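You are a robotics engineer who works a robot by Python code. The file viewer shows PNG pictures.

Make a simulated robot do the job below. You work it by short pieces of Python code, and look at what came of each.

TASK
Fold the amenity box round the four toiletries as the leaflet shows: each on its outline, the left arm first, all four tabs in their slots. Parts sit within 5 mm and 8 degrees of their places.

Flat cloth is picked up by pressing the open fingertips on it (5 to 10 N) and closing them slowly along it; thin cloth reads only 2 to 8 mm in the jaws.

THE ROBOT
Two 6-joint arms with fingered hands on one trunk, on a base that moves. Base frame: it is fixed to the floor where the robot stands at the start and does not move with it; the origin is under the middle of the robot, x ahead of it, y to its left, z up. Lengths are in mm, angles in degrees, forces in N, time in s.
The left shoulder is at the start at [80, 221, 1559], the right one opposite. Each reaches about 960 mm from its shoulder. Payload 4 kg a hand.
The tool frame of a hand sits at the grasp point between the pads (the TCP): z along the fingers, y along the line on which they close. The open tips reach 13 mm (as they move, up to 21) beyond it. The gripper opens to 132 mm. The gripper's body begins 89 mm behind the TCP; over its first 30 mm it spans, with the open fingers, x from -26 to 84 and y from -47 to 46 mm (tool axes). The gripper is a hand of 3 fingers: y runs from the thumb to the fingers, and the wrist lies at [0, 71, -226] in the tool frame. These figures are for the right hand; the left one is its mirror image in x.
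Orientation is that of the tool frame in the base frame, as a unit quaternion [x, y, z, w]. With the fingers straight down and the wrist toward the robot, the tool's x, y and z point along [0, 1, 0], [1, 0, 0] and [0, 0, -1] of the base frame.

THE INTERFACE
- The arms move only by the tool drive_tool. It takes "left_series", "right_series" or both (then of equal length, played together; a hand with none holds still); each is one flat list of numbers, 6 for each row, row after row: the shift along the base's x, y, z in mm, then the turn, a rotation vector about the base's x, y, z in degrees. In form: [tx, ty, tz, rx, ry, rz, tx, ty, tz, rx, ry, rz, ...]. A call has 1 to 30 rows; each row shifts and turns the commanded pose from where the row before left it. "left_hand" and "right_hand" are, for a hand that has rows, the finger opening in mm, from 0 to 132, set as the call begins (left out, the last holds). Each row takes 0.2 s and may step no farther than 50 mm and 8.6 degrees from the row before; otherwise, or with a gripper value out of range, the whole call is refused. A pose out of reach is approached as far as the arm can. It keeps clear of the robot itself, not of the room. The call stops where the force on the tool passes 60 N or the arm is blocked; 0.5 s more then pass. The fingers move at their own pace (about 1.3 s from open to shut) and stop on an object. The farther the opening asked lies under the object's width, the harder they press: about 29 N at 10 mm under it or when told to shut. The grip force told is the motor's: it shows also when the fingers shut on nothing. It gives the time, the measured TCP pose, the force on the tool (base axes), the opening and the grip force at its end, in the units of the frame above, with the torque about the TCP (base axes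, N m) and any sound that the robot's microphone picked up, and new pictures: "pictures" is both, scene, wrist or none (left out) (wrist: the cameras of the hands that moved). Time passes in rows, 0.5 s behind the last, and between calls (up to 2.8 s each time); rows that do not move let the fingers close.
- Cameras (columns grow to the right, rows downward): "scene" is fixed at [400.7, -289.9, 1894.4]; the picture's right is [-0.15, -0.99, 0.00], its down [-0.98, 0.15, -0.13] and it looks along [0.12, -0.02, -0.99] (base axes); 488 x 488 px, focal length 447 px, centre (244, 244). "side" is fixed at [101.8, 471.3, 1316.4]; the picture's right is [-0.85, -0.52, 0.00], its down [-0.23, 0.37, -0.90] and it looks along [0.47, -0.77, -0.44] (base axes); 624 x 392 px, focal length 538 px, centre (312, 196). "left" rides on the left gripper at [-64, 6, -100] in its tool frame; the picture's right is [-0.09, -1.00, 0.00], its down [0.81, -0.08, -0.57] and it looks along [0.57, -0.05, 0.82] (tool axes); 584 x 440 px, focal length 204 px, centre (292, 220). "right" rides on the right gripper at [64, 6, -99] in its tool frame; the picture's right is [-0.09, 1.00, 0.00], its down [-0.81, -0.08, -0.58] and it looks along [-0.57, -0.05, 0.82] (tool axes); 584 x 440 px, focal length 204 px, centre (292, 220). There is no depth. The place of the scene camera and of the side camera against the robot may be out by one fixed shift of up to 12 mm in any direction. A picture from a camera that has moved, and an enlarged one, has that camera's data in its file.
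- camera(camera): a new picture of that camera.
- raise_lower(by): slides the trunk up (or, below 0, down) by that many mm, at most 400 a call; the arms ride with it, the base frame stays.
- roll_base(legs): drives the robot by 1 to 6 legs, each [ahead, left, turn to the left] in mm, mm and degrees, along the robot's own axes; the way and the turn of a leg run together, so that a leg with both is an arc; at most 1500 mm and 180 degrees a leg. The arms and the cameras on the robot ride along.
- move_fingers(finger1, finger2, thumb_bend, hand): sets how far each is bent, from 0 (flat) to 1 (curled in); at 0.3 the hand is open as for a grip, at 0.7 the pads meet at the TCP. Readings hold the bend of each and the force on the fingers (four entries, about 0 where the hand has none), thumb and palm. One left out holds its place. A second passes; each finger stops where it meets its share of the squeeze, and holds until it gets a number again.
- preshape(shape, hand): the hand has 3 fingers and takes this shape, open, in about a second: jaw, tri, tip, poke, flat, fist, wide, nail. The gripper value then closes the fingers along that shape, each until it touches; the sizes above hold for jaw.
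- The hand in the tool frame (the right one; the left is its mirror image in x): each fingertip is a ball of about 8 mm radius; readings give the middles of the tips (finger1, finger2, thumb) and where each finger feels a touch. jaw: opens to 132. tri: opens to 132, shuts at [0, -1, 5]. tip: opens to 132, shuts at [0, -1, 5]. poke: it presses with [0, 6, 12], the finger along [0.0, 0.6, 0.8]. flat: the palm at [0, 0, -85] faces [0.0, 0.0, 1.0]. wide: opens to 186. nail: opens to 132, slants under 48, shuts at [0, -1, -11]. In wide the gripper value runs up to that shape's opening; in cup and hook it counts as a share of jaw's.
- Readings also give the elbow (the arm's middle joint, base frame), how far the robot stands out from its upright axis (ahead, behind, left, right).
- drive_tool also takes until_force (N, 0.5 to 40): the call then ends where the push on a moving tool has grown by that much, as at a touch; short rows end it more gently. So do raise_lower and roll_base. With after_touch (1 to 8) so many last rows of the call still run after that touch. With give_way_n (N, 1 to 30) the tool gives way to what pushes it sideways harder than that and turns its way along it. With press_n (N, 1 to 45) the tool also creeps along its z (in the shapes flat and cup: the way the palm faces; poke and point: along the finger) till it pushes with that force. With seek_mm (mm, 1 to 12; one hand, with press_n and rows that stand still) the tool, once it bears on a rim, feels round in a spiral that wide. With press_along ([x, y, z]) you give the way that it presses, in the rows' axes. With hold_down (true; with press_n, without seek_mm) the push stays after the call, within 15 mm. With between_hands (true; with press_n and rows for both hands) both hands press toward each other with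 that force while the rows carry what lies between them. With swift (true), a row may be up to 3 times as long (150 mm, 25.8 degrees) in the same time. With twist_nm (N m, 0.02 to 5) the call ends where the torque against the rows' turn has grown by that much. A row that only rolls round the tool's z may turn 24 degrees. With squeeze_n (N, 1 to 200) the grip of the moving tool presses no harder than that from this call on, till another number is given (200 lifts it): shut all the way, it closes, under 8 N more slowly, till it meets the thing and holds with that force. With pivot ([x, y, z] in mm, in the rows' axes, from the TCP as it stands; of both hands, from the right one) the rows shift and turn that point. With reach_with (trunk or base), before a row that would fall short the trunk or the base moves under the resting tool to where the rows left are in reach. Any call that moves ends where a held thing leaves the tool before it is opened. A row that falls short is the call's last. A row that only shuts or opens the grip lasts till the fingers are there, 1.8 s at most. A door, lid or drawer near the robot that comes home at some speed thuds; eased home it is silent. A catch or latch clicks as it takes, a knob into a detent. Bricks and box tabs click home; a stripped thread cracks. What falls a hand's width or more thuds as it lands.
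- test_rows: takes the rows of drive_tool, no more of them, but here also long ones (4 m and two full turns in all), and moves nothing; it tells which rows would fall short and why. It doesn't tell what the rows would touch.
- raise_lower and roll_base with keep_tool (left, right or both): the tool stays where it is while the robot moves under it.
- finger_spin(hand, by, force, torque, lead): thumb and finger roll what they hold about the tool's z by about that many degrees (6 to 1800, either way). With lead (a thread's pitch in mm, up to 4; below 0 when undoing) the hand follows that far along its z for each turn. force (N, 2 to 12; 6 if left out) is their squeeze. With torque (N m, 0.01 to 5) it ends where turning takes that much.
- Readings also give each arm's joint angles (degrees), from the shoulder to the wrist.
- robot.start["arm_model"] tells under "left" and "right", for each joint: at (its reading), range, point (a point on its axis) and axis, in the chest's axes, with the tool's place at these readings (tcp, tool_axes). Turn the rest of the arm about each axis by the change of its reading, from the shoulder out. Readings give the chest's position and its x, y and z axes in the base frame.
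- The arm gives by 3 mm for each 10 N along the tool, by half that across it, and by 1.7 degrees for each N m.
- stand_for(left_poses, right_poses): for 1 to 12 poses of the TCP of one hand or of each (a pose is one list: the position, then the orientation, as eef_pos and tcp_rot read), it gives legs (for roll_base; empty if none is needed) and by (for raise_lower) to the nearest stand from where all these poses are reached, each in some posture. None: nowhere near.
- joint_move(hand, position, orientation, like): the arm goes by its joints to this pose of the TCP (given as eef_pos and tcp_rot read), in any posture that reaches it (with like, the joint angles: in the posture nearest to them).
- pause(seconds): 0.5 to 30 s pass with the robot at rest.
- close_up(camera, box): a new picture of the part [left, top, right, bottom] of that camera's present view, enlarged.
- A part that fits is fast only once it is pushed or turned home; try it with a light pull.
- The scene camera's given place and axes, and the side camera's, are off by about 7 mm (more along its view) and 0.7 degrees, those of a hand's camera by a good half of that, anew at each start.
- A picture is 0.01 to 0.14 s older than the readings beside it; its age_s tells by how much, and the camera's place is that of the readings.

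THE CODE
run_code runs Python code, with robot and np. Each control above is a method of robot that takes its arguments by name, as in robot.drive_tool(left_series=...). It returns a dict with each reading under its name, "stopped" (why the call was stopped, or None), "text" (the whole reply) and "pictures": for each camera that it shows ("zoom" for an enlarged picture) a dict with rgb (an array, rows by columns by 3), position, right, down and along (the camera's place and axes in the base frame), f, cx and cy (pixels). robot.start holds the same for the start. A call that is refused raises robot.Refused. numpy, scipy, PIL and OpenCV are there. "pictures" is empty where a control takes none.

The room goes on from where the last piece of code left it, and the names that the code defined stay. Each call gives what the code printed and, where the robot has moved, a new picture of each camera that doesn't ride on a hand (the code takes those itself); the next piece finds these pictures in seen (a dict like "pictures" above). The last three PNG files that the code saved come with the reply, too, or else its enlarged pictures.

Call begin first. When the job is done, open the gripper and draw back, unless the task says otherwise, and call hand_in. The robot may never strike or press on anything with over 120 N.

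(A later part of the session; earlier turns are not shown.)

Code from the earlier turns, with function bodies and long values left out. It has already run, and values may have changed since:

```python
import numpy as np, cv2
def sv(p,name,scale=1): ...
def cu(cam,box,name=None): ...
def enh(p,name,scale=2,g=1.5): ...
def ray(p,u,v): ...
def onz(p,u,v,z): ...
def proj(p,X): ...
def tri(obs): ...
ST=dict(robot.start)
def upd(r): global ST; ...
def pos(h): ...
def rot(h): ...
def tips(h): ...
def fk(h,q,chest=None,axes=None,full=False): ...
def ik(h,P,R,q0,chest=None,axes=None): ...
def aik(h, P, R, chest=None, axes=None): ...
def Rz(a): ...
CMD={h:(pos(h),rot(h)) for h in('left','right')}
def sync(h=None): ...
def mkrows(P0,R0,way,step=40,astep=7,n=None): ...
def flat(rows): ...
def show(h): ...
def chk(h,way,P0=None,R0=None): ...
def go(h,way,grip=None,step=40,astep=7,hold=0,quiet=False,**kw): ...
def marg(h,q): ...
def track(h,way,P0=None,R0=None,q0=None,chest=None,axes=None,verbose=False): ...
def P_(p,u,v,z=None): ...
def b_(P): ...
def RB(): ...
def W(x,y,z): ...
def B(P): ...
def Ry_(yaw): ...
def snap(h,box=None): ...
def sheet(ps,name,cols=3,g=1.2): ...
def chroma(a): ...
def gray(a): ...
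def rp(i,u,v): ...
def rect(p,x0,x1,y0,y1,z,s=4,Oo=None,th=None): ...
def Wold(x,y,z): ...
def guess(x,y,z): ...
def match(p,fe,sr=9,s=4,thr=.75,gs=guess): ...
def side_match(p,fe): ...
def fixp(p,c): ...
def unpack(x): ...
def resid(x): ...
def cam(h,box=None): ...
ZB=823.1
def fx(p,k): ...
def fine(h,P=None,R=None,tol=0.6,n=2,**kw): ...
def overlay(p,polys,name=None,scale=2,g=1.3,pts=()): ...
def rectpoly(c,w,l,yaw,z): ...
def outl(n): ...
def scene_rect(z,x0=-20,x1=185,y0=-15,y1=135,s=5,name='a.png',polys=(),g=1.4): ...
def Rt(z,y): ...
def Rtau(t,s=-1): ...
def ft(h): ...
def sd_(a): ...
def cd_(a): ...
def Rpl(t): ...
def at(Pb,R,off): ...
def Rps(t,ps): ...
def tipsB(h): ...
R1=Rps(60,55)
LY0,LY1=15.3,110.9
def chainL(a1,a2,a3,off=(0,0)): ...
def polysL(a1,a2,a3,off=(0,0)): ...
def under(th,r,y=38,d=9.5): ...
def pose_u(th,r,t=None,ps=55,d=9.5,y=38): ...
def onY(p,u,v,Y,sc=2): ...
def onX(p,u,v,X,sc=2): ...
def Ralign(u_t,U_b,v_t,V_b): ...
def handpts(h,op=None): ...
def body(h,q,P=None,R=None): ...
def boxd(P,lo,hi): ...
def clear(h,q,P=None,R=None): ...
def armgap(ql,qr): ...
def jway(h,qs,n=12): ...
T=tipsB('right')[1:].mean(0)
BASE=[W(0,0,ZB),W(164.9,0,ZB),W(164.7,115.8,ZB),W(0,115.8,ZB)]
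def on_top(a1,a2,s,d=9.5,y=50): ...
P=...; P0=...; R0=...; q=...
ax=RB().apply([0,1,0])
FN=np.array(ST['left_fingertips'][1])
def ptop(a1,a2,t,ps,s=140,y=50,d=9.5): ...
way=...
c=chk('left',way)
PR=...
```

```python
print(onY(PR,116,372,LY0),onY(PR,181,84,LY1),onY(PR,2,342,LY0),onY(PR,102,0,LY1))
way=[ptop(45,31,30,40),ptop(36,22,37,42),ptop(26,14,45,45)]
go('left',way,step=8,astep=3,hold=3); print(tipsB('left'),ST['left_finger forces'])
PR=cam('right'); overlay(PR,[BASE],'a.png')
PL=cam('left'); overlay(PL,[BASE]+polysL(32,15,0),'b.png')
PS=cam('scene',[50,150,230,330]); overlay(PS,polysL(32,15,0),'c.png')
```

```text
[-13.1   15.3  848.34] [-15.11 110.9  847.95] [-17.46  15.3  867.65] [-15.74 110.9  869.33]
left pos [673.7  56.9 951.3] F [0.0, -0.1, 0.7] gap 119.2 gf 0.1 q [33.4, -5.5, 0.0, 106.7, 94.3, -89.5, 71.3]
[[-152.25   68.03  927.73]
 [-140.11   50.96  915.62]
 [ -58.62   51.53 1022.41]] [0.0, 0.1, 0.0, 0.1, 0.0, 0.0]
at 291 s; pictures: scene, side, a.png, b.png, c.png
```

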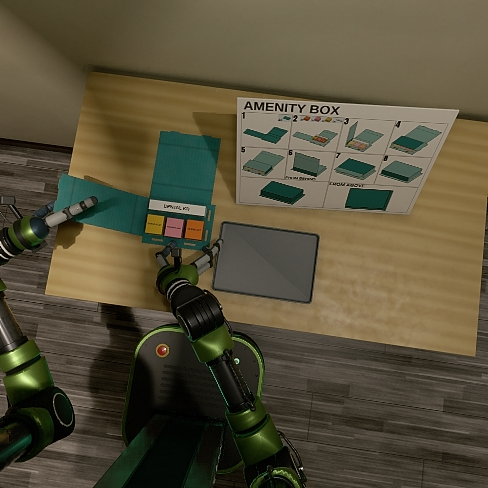

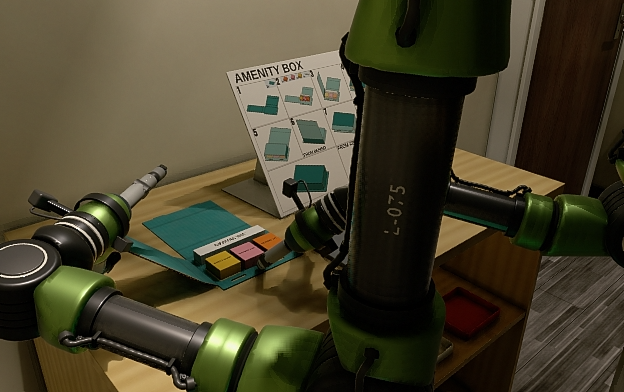

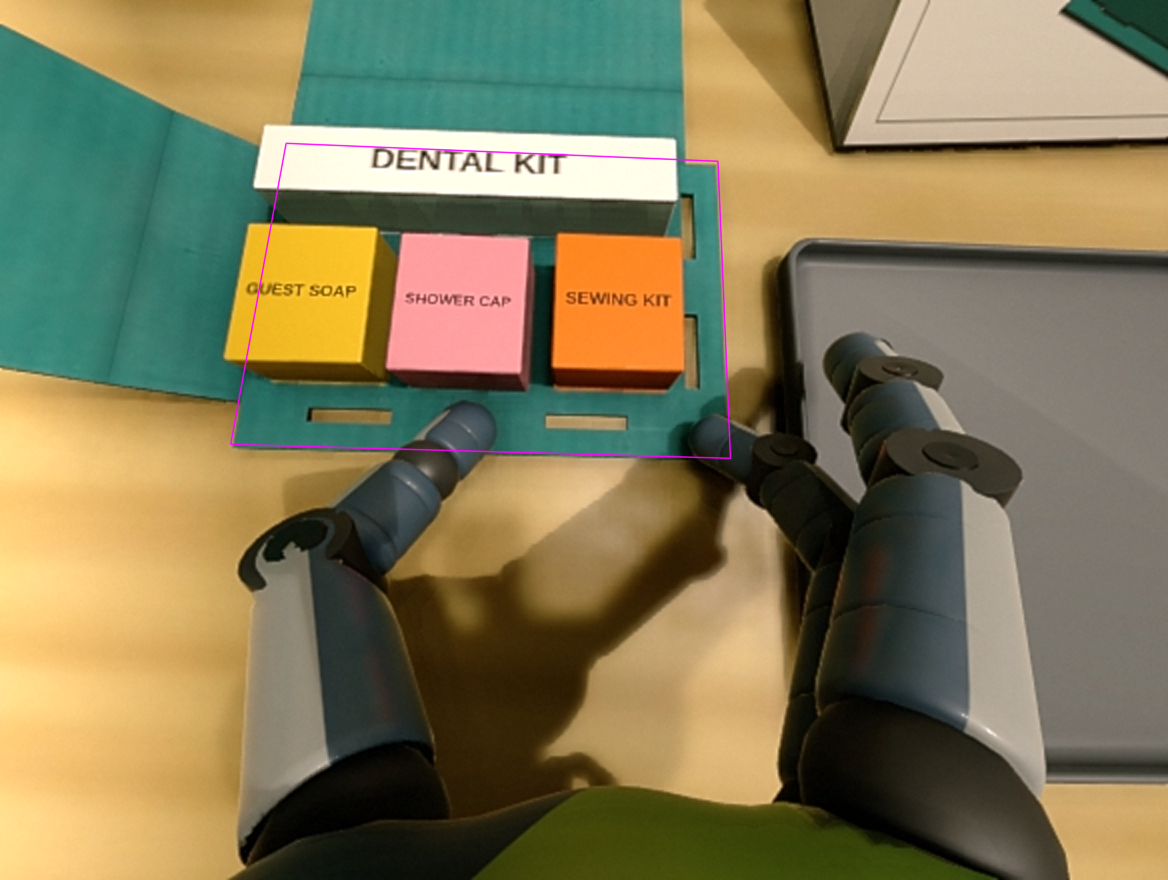

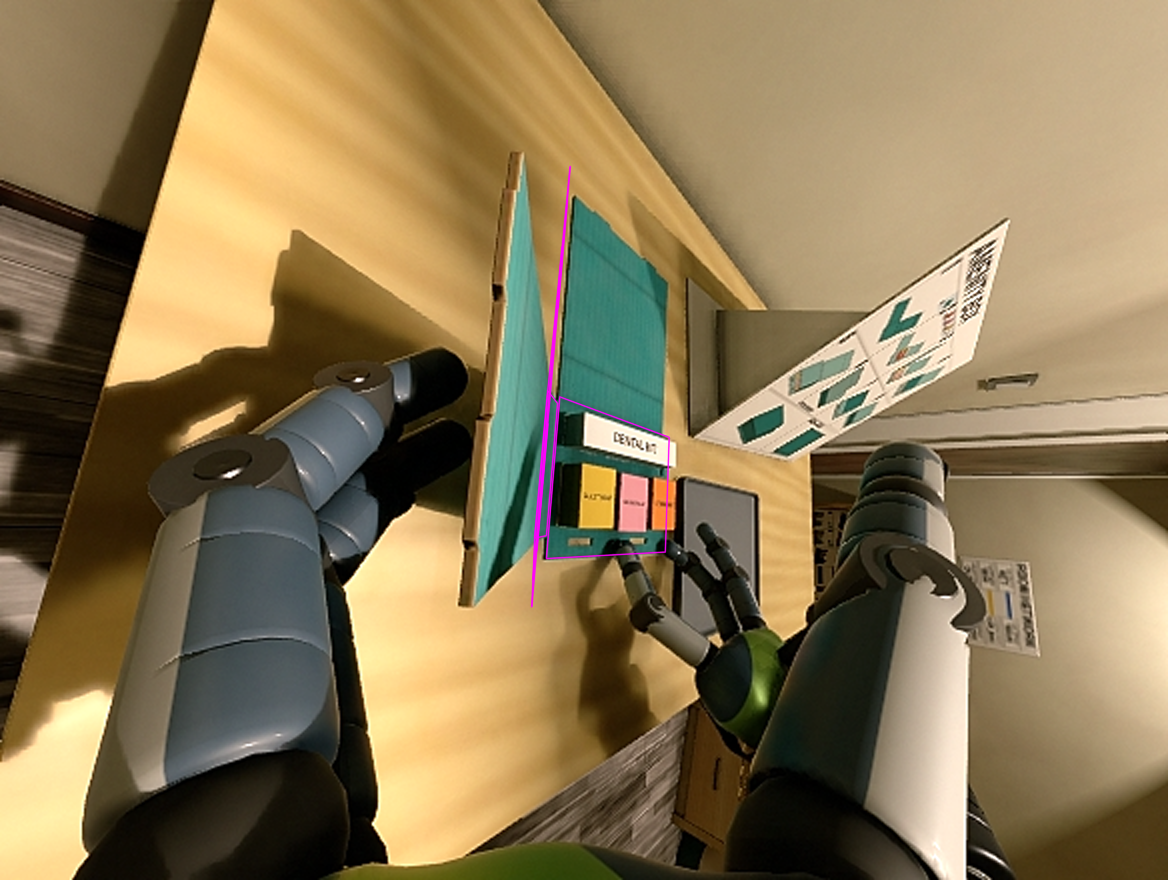

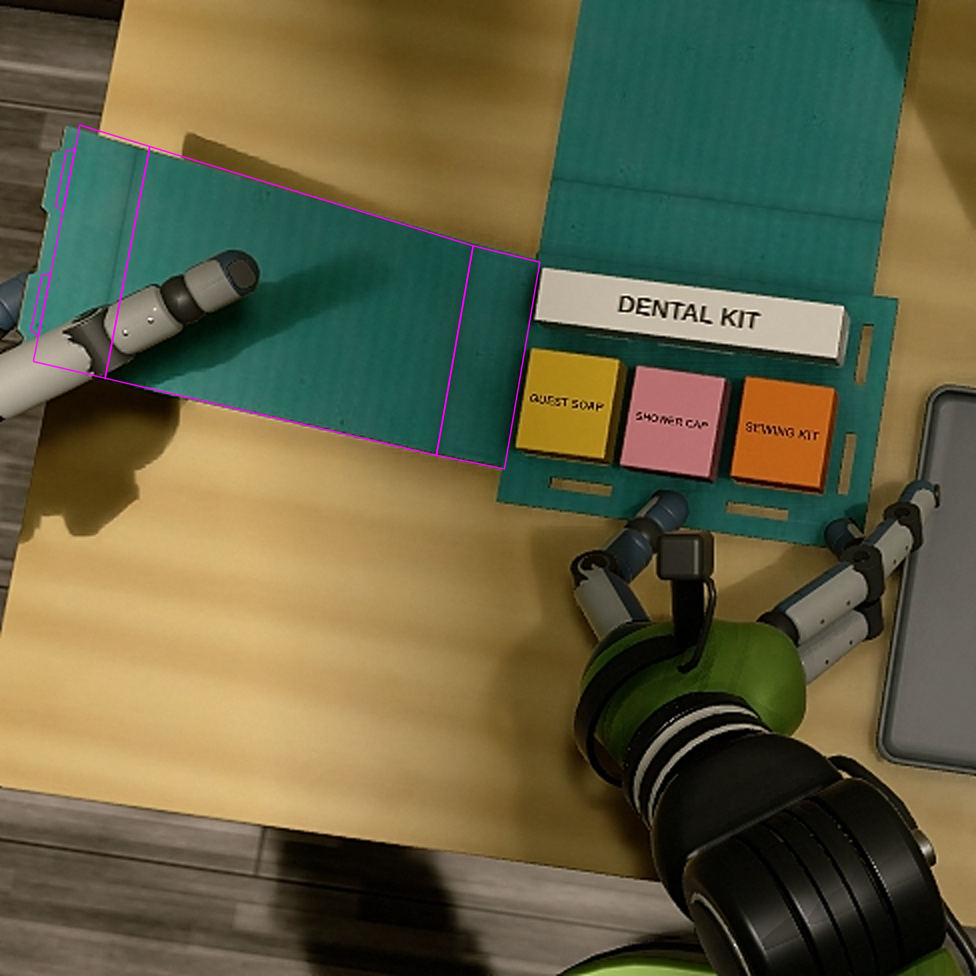

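```python
print(onY(PR,110,383,LY0),onY(PR,173,112,LY1),onY(PR,0,367,LY0),onY(PR,0,24,LY1))
plan=[(35,14,40,43,55),(45,20,33,40,58),(58,27,25,36,62),(68,37,18,30,66),(77,48,12,24,70),(85,60,6,20,72),(89,72,2,15,74),(90,84,0,15,74)]
q=None;P0,R0=CMD['left']
for a1,a2,t,ps,y in plan:
    P,R=ptop(a1,a2,t,ps,140,y); w,q=track('left',[(P,R)],P0,R0,q); P0,R0=P,R
    print(a1,a2,w,np.round(q),clear('left',q),armgap(q,ST['right_joint angles']))
way=[ptop(a1,a2,t,ps,140,y) for a1,a2,t,ps,y in plan[:5]]
c=chk('left',way); print(c)
if 'every' in c:
    go('left',way,step=8,astep=3,hold=3); print(tipsB('left'),ST['left_finger forces'],ST['right_force'],ST['right_finger forces'])
    PR=cam('right'); overlay(PR,[BASE]+polysL(77,48,0)[:1],'a.png')
    overlay(cam('left'),[BASE]+polysL(77,48,0),'b.png')
```

```text
[-26.26  15.3  837.68] [-26.62 110.9  838.34] [-42.06  15.3  849.65] [-51.07 110.9  862.56]
35 14 (26.7, 5, 0) [ 29.  -5.   0. 113.  88. -88.  76.] {'table': 108, 'leaf': 282} 149
45 20 (26.7, 3, 1) [ 21.  -4.   0. 120.  79. -86.  85.] {'table': 136, 'leaf': 247} 126
58 27 (21.6, 3, 2) [  9.  -1.   0. 125.  65. -85.  95.] {'table': 156, 'leaf': 200} 103
68 37 (21.5, 3, 0) [ -3.   4.   0. 124.  53. -87. 104.] {'table': 158, 'leaf': 157} 95
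77 48 (24.3, 3, 0) [-13.   9.   0. 118.  43. -88. 111.] {'table': 142, 'leaf': 122} 73
85 60 (27.6, 5, 0) [-20.  12.   0. 110.  35. -86. 114.] {'table': 110, 'leaf': 98} 53
89 72 (28.9, 5, 0) [-24.  16.   0. 101.  32. -86. 115.] {'table': 77, 'leaf': 76} 47
90 84 (31.3, 5, 0) [-26.  15.   0.  97.  30. -82. 114.] {'table': 46, 'leaf': 60} 38
every row is in reach
left pos [ 633.5 -163.1  985.1] F [-0.3, 0.2, 0.2] gap 119.2 gf 0.1 q [-12.3, 8.8, 0.0, 118.7, 43.6, -87.7, 110.6]
[[  62.94   93.91  977.3 ]
 [  65.01   71.81  967.65]
 [ 191.88   78.82 1011.21]] [0.1, 0.2, 0.1, 0.0, 0.1, 0.0] [-0.9, 0.7, 9.4] [0.0, 5.5, 0.1, 0.1, 3.3, 0.0]
at 299 s; pictures: scene, side, a.png, b.png
```

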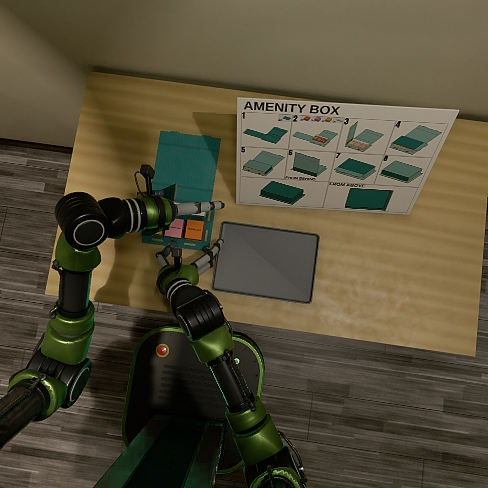

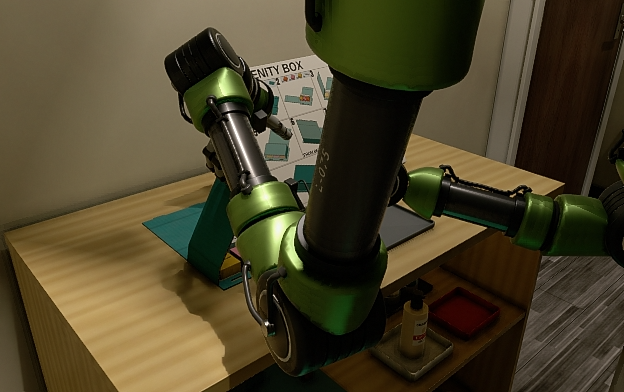

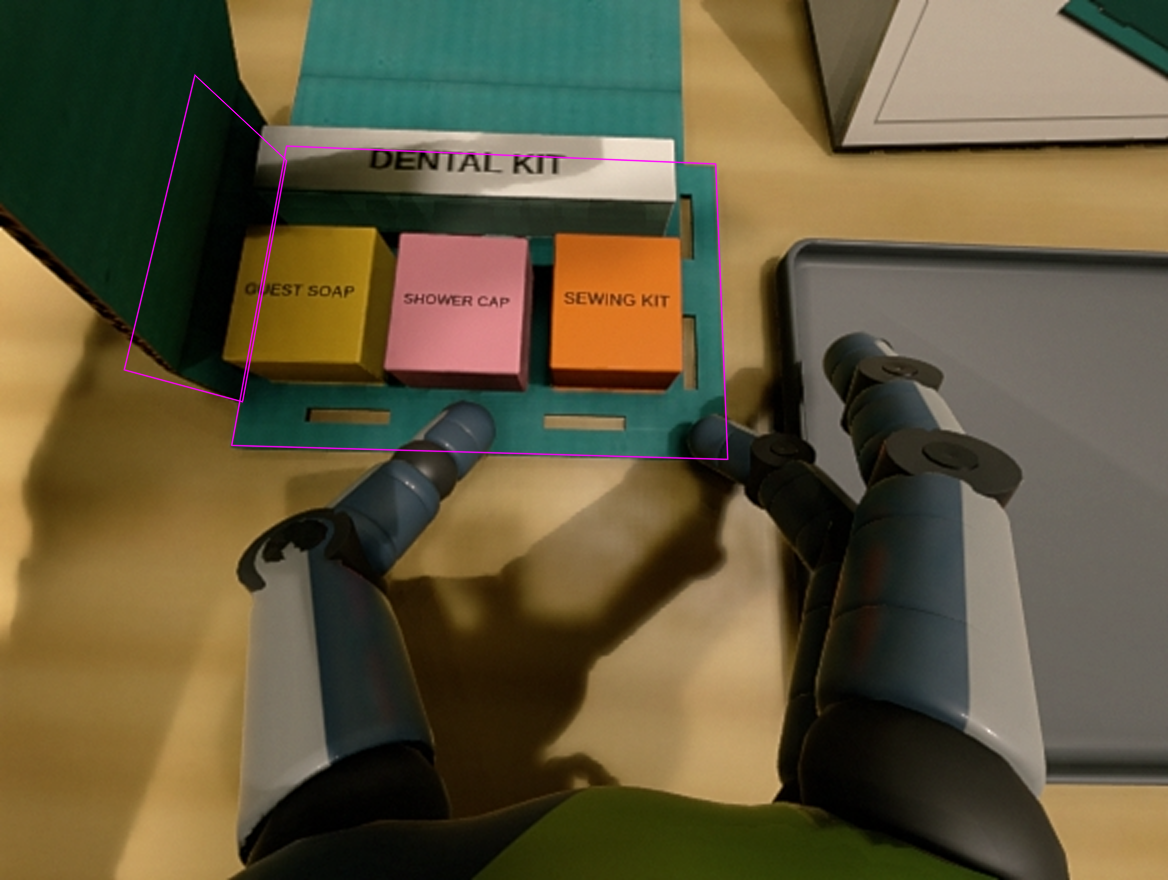

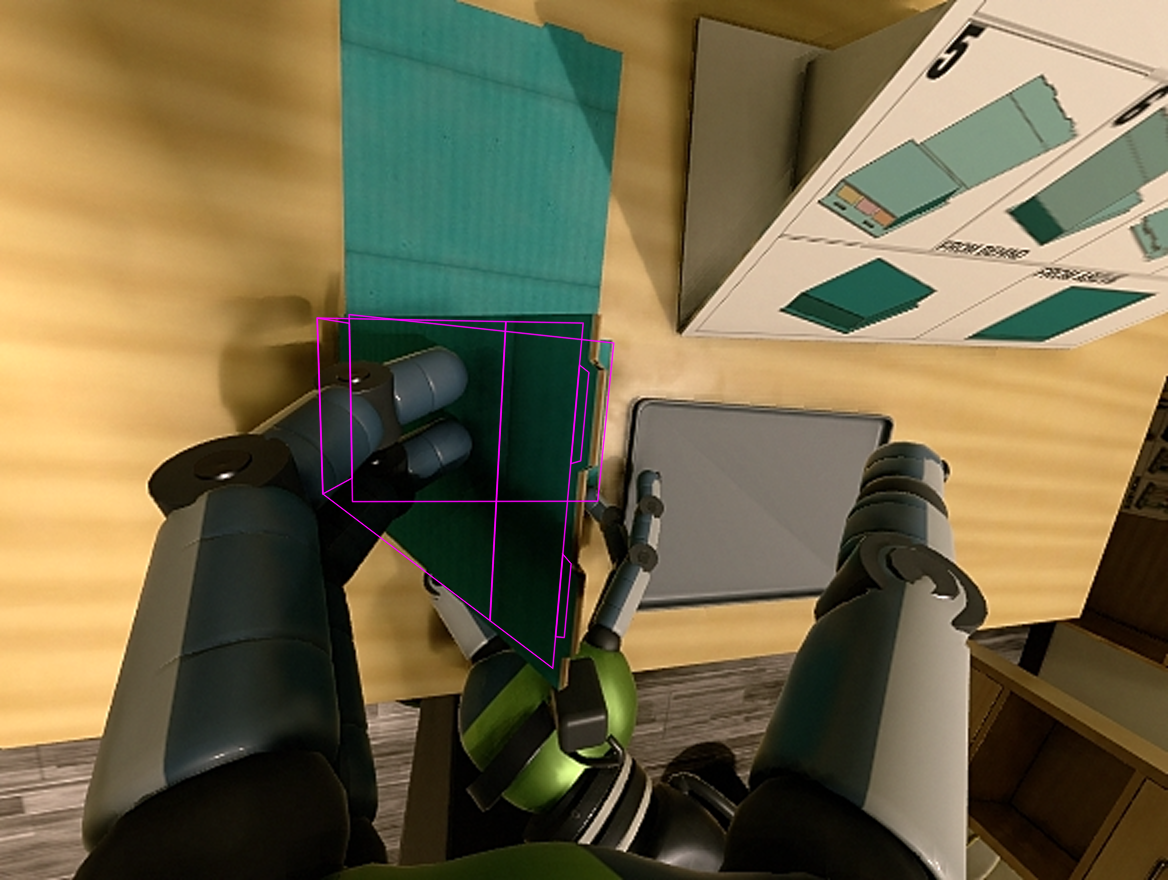

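```python
print(onY(PR,180,368,LY0),onY(PR,241,82,LY1),onY(PR,0,207,LY0),onY(PR,225,0,LY1))
r=upd(robot.pause(seconds=2)); print([l for l in r['text'].split('\n') if 'left_' in l and ('mean' in l or 'touch' in l or 'forces' in l)])
pz=cam('right',[40,20,240,220]); overlay(pz,[],'a.png',g=3)
```

```text
[ 10.06  15.3  855.11] [  5.51 110.9  850.63] [ 42.96  15.3  913.33] [ 18.14 110.9  871.82]
['left_mean force: [0.03, 0.07, 0.08]', 'left_finger forces: [0.1, 0.3, 0.0, 0.0, 0.1, 0.0]']
at 301 s; pictures: scene, side, a.png
```

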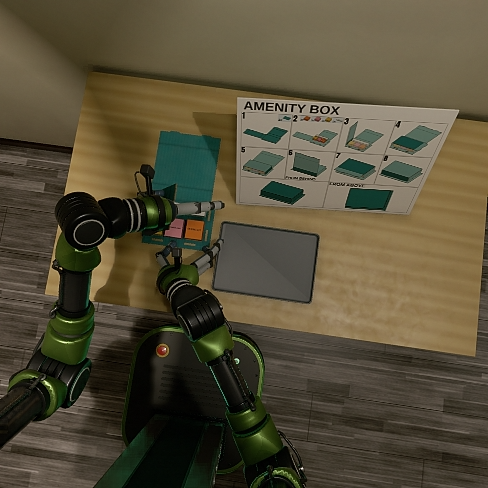

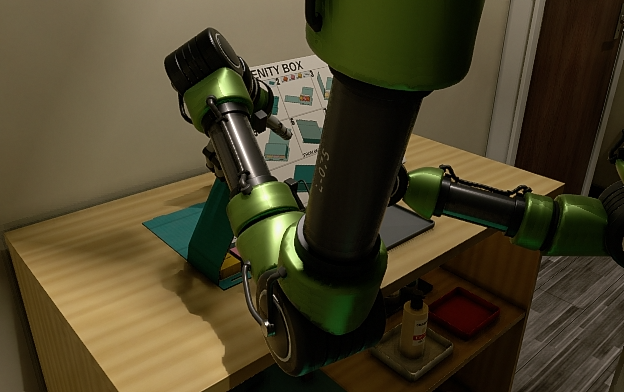

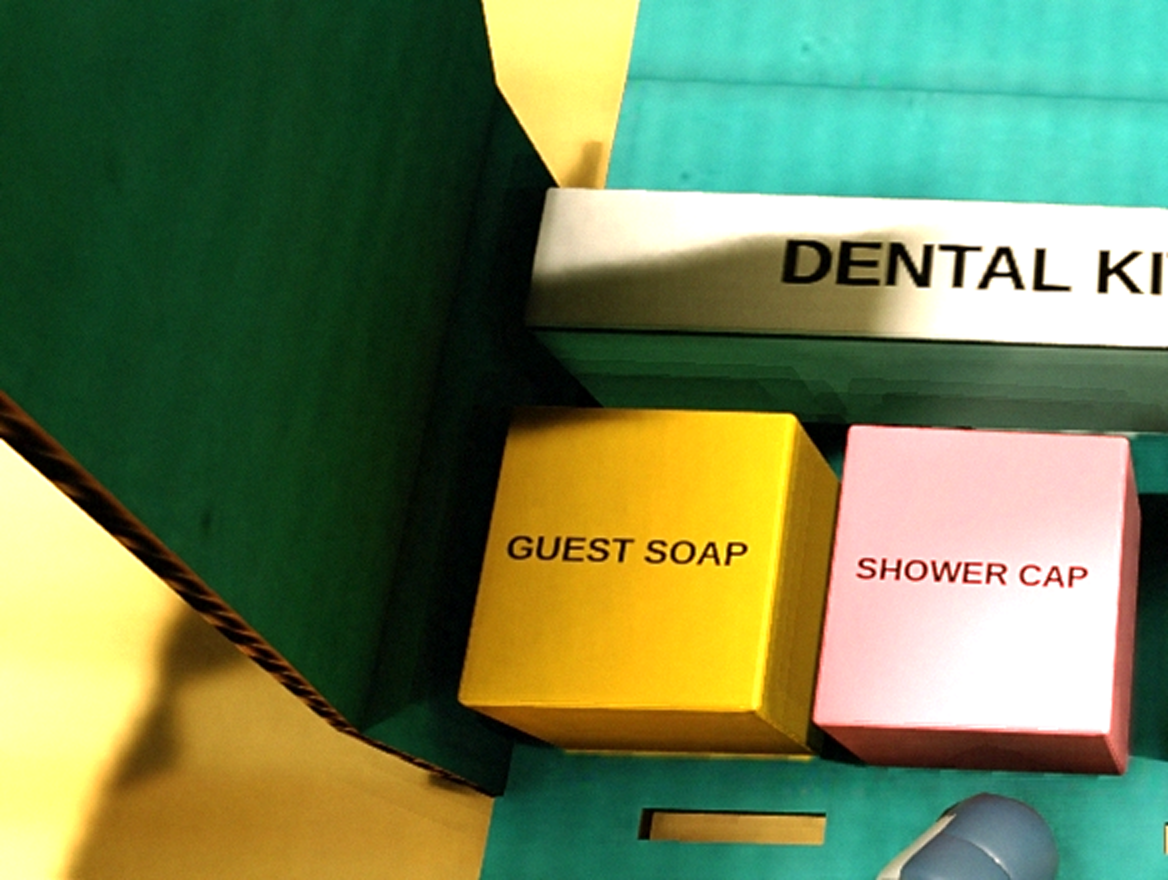

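```python
def pgrip(a1,a2,ps,s=132,y=55,d=0):
    R=Rps(90-a1-a2,ps); return (at(on_top(a1,a2,s,d,y),R,[0,0,5]),R)
for ps in(30,45):
    q=None;P0,R0=CMD['left']
    for a1,a2 in((75,13),(62,33),(56,58),(55,80),(55,95)):
        P,R=pgrip(a1,a2,ps); w,q=track('left',[(P,R)],P0,R0,q); P0,R0=P,R
        print(ps,a1,a2,w,np.round(q),clear('left',q),armgap(q,ST['right_joint angles']))
way=[ptop(90,14,10,30,138,62),ptop(75,12,5,35,138,55),ptop(58,11,15,40,138,50),ptop(45,10,25,42,138,50)]
c=chk('left',way); print(c)
if 'every' in c:
    go('left',way,step=8,astep=3,hold=3); print(tipsB('left'),ST['left_finger forces'],ST['right_force'],ST['right_finger forces'])
    PR=cam('right'); overlay(PR,[BASE],'a.png')
    PL=cam('left'); overlay(PL,[BASE]+polysL(55,11,0),'b.png')
```

```text
30 75 13 (18.4, 3, 4) [ -1.   2.   0. 129.  41. -97.  98.] {'table': 147, 'leaf': 187} 53
30 62 33 (17.3, 5, 1) [ -7.   2.   0. 129.  32. -98.  99.] {'table': 149, 'leaf': 176} 44
30 56 58 (14.9, 5, 3) [ -24.    6.    0.  123.    8. -100.  101.] {'table': 110, 'leaf': 139} 22
30 55 80 (14.2, 5, 4) [ -38.   11.    0.  108.  -15. -101.  103.] {'table': 52, 'leaf': 105} 5
30 55 95 (14.4, 5, 0) [ -45.   15.    0.   92.  -27. -100.  105.] {'table': 7, 'leaf': 89} -53
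45 75 13 (14.6, 3, 4) [ -2.  -9.   0. 132.  41. -80.  85.] {'table': 144, 'leaf': 188} 47
45 62 33 (14.4, 3, 1) [ -7.  -8.   0. 133.  32. -81.  86.] {'table': 146, 'leaf': 177} 32
45 56 58 (14.9, 3, 0) [-25.  -4.   0. 128.   6. -84.  92.] {'table': 108, 'leaf': 140} 10
45 55 80 (21.1, 3, 0) [-40.   2.   0. 115. -17. -88.  95.] {'table': 50, 'leaf': 107} -15
45 55 95 (25.9, 5, 2) [-46.   6.   0. 101. -30. -89.  96.] {'table': 6, 'leaf': 91} -58
every row is in reach
left pos [663.4  17.6 976. ] F [-0.2, 0.1, 0.7] gap 119.2 gf 0.4 q [22.1, -6.3, 0.0, 122.0, 73.2, -87.5, 78.9]
[[-117.56   69.78  963.41]
 [-110.69   51.74  948.82]
 [   2.23   53.29 1021.57]] [0.1, 0.1, 0.1, 0.1, 0.3, 0.0] [-1.3, 1.2, 8.6] [0.0, 5.0, 0.1, 0.0, 3.2, 0.0]
at 307 s; pictures: scene, side, a.png, b.png
```

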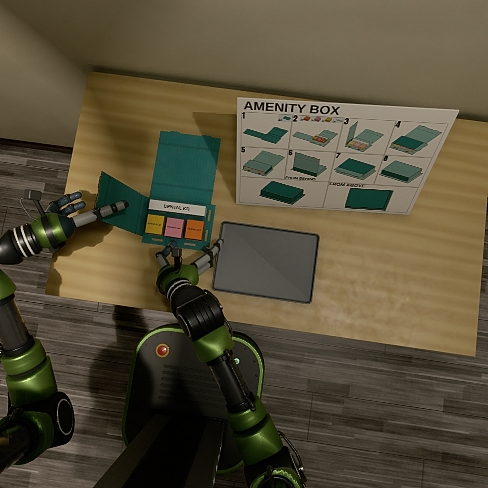

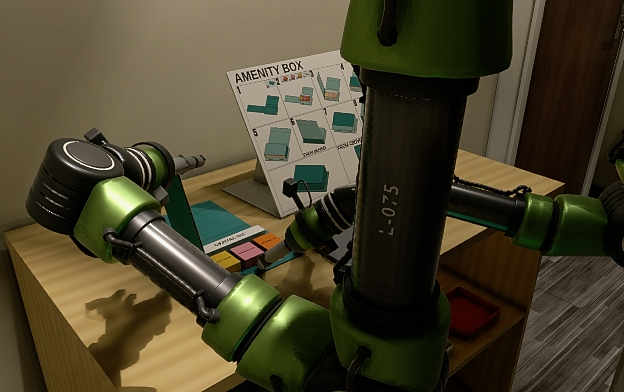

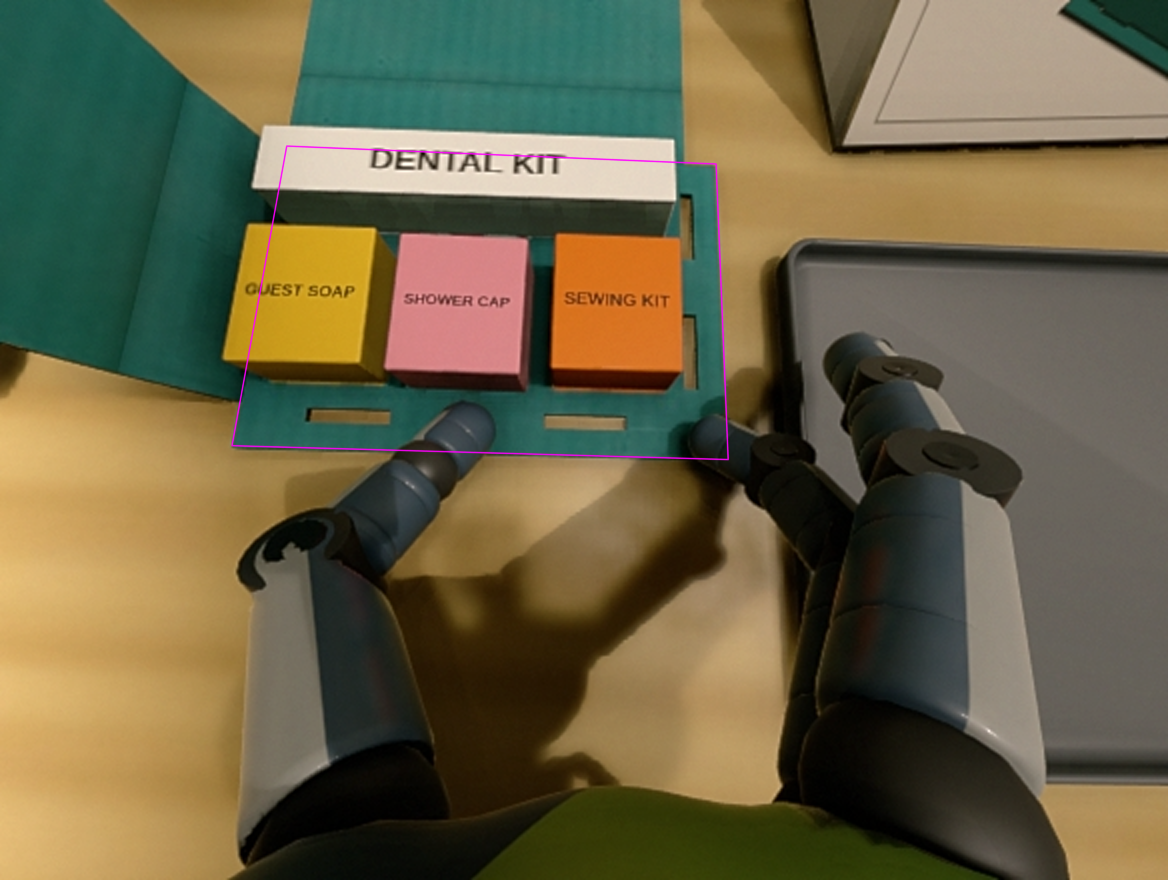

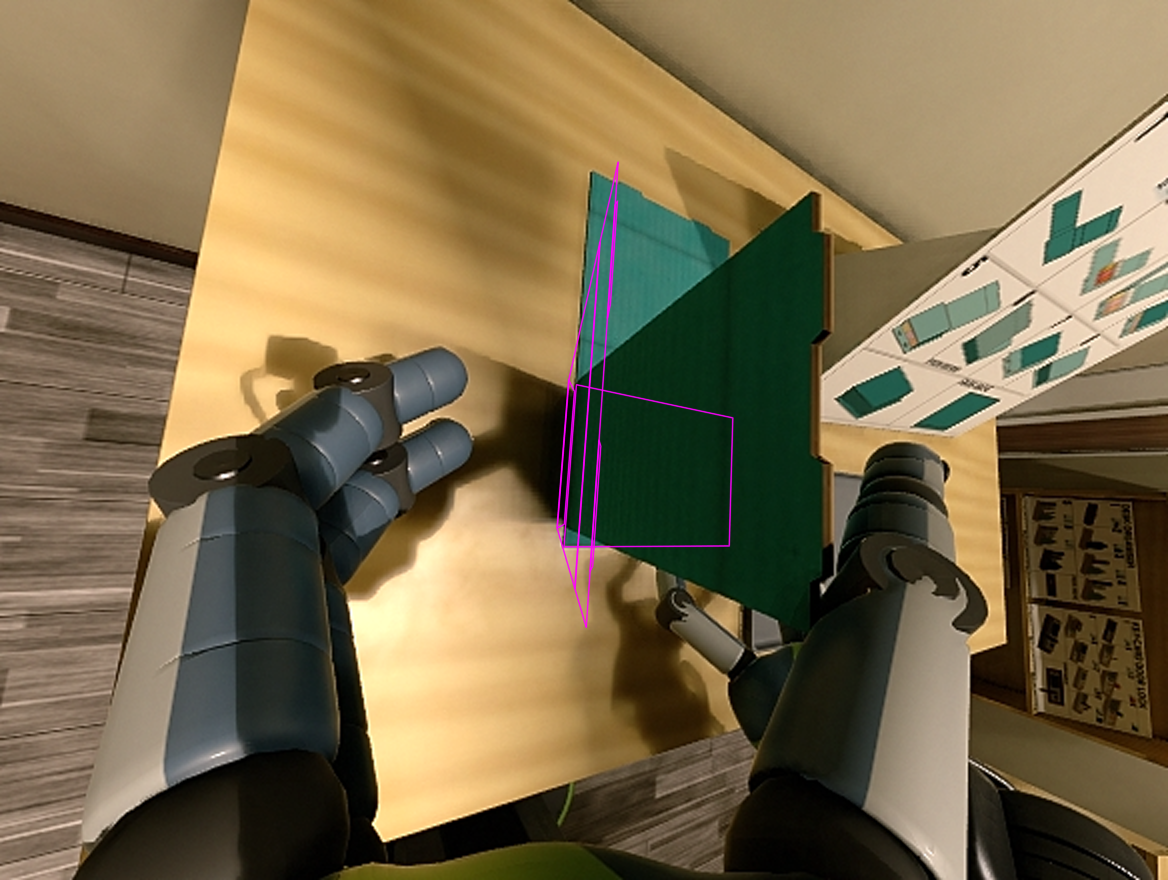

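```python
print(onY(PR,120,371,LY0),onY(PR,187,82,LY1),onY(PR,0,340,LY0),onY(PR,106,0,LY1))
way=[pgrip(68,11,40,s=130)]
c=chk('left',way); print(c)
go('left',way,step=8,astep=3,hold=3); fine('left',tol=.8); print(tipsB('left'),ST['left_finger forces'])
PL=cam('left'); overlay(PL,[BASE]+polysL(75,11,0),'b.png')
go('left',[],grip=30,hold=8,squeeze_n=15); print(ST['left_finger forces'])
go('left',[],grip=0,hold=8,squeeze_n=15); print(ST['left_finger forces'],tipsB('left'),ST['right_force'],ST['right_finger forces'])
PR=cam('right'); overlay(PR,[BASE]+polysL(68,11,0)[:1],'a.png')
PL=cam('left'); overlay(PL,[BASE]+polysL(68,11,0),'c.png')
```

```text
[ -9.39  15.3  851.32] [-11.84 110.9  849.87] [-14.64  15.3  870.68] [-13.88 110.9  870.54]
every row is in reach
left pos [644.5 -22.9 980.3] F [0.0, 0.3, -0.1] gap 119.2 gf 0.1 q [8.5, -7.0, 0.0, 129.5, 54.1, -85.5, 85.3]
[[ -75.32   64.83  978.97]
 [ -72.56   46.22  963.75]
 [  55.06   47.7  1005.63]] [0.0, 0.0, 0.0, 0.1, 0.1, 0.1]
left pos [645.9 -23.1 982.8] F [0.1, 0.1, 1.0] gap 29.8 gf 0.1 q [8.6, -6.4, 0.0, 129.4, 54.0, -86.4, 85.3]
[0.1, 0.0, 0.0, 0.1, 0.1, 0.0]
left pos [646.  -23.2 982.4] F [-0.2, -1.8, 0.6] gap 0.3 gf 15.6 q [8.5, -6.4, 0.0, 129.4, 54.0, -86.3, 85.3]
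[7.3, 6.7, 0.0, 0.1, 14.0, 0.0] [[-47.05  64.76 984.29]
 [-43.96  47.13 970.48]
 [-31.02  55.02 979.64]] [-1.1, 0.4, 8.4] [0.1, 5.2, 0.1, 0.0, 3.8, 0.0]
at 317 s; pictures: scene, side, b.png, a.png, c.png
```

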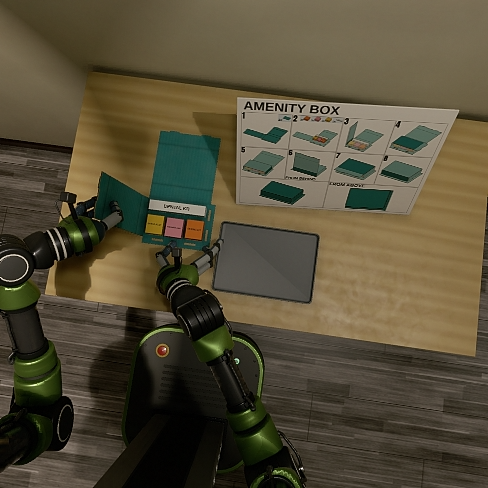

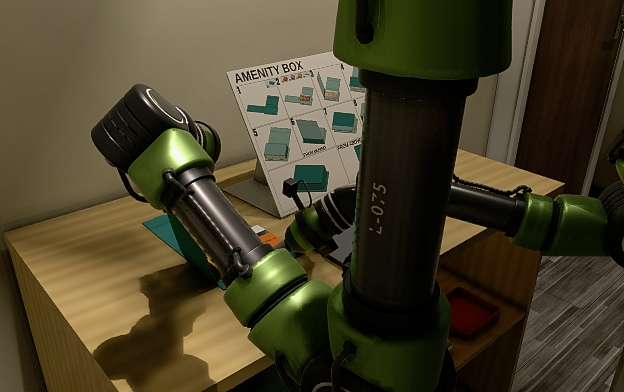

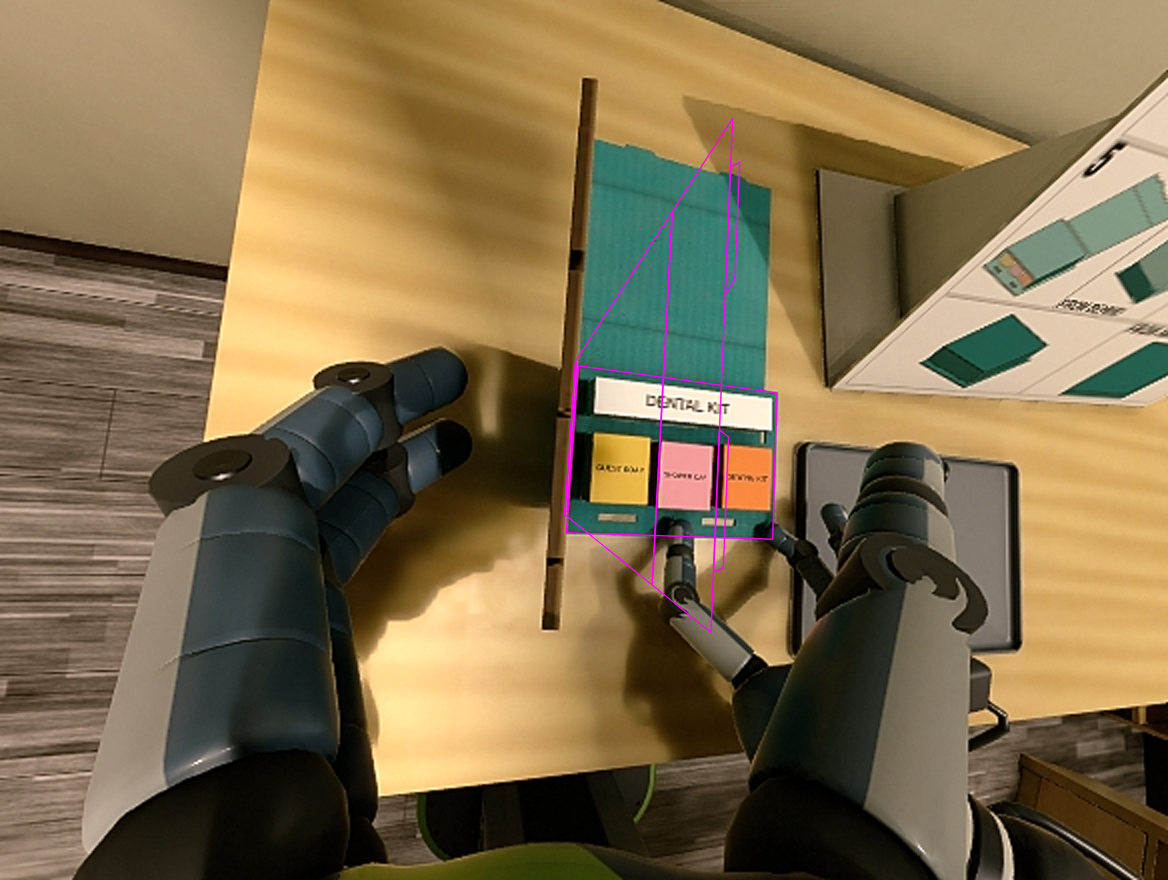

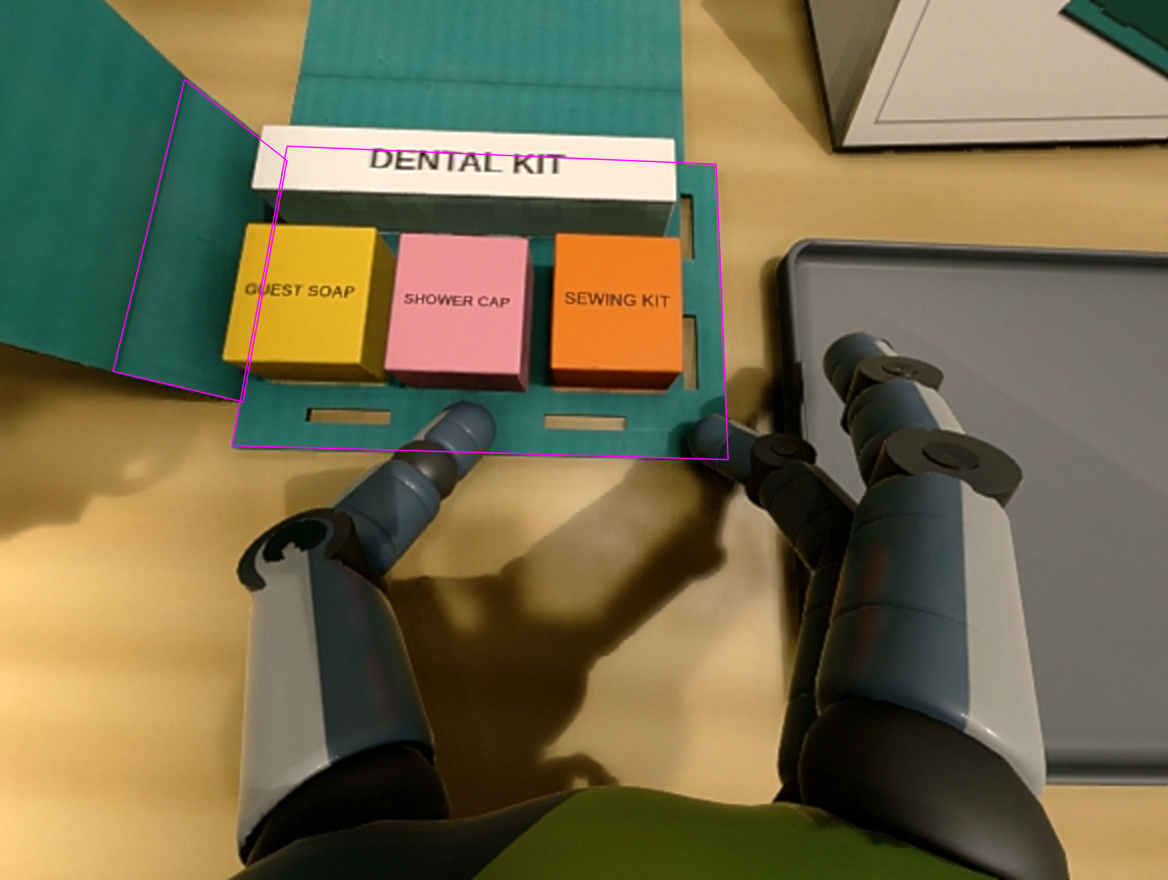

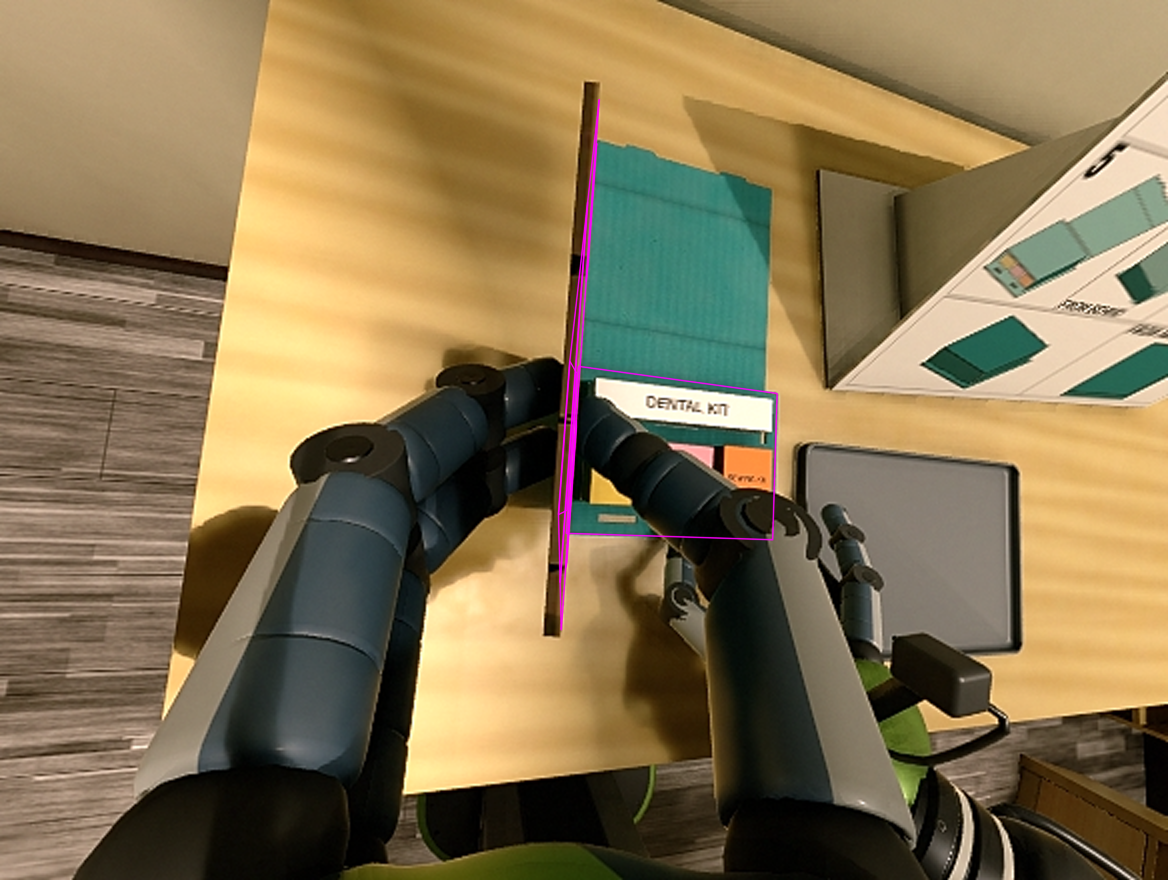

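```python
def interp(keys,n):
    keys=np.array(keys,float); out=[]
    for a,b in zip(keys[:-1],keys[1:]):
        for s in np.linspace(0,1,n+1)[1:]: out.append(a+(b-a)*s)
    return out
way=[pgrip(a1,a2,40,s=129.5) for a1,a2 in interp([(68,11),(58,30),(46,55)],5)]
print(track('left',way),chk('left',way))
go('left',way,step=6,astep=3,hold=2,until_force=9); print(ST['left_finger forces'],ST['left_ft_torque'],ST['right_force'],ST['right_finger forces'])
PR=cam('right'); overlay(PR,[BASE]+polysL(46,55,0)[:1],'a.png')
PL=cam('left'); overlay(PL,[BASE]+polysL(46,55,0),'c.png')
q=None;P0,R0=CMD['left']
for a1,a2 in((40,70),(35,85),(30,100)):
    P,R=pgrip(a1,a2,40,s=129.5); w,q=track('left',[(P,R)],P0,R0,q); P0,R0=P,R
    print(a1,a2,w,np.round(q),clear('left',q),armgap(q,ST['right_joint angles']))
```

```text
((15.7, 3, 6), array([-12.08,  -4.21,   0.  , 130.61,  23.86, -86.7 ,  90.98])) every row is in reach
left pos [635.5 -63.1 979.9] F [0.9, 0.5, 7.0] gap 0.3 gf 15.0 q [-11.6, -4.1, 0.0, 131.6, 24.1, -87.4, 90.7]
[8.7, 7.7, 0.0, 0.0, 15.8, 0.0] [0.0, 0.0, 0.02] [0.3, 0.2, 7.9] [0.0, 5.1, 0.0, 0.1, 3.2, 0.0]
40 70 (17.5, 3, 0) [-20.  -3.   0. 128.  12. -88.  93.] {'table': 131, 'leaf': 201} 28
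35 85 (21.2, 3, 0) [-28.  -0.   0. 123.  -0. -89.  95.] {'table': 120, 'leaf': 180} -1
30 100 (25.1, 5, 1) [-35.   2.   0. 116. -11. -90.  96.] {'table': 104, 'leaf': 161} -22
at 319 s; pictures: scene, side, a.png, c.png
```

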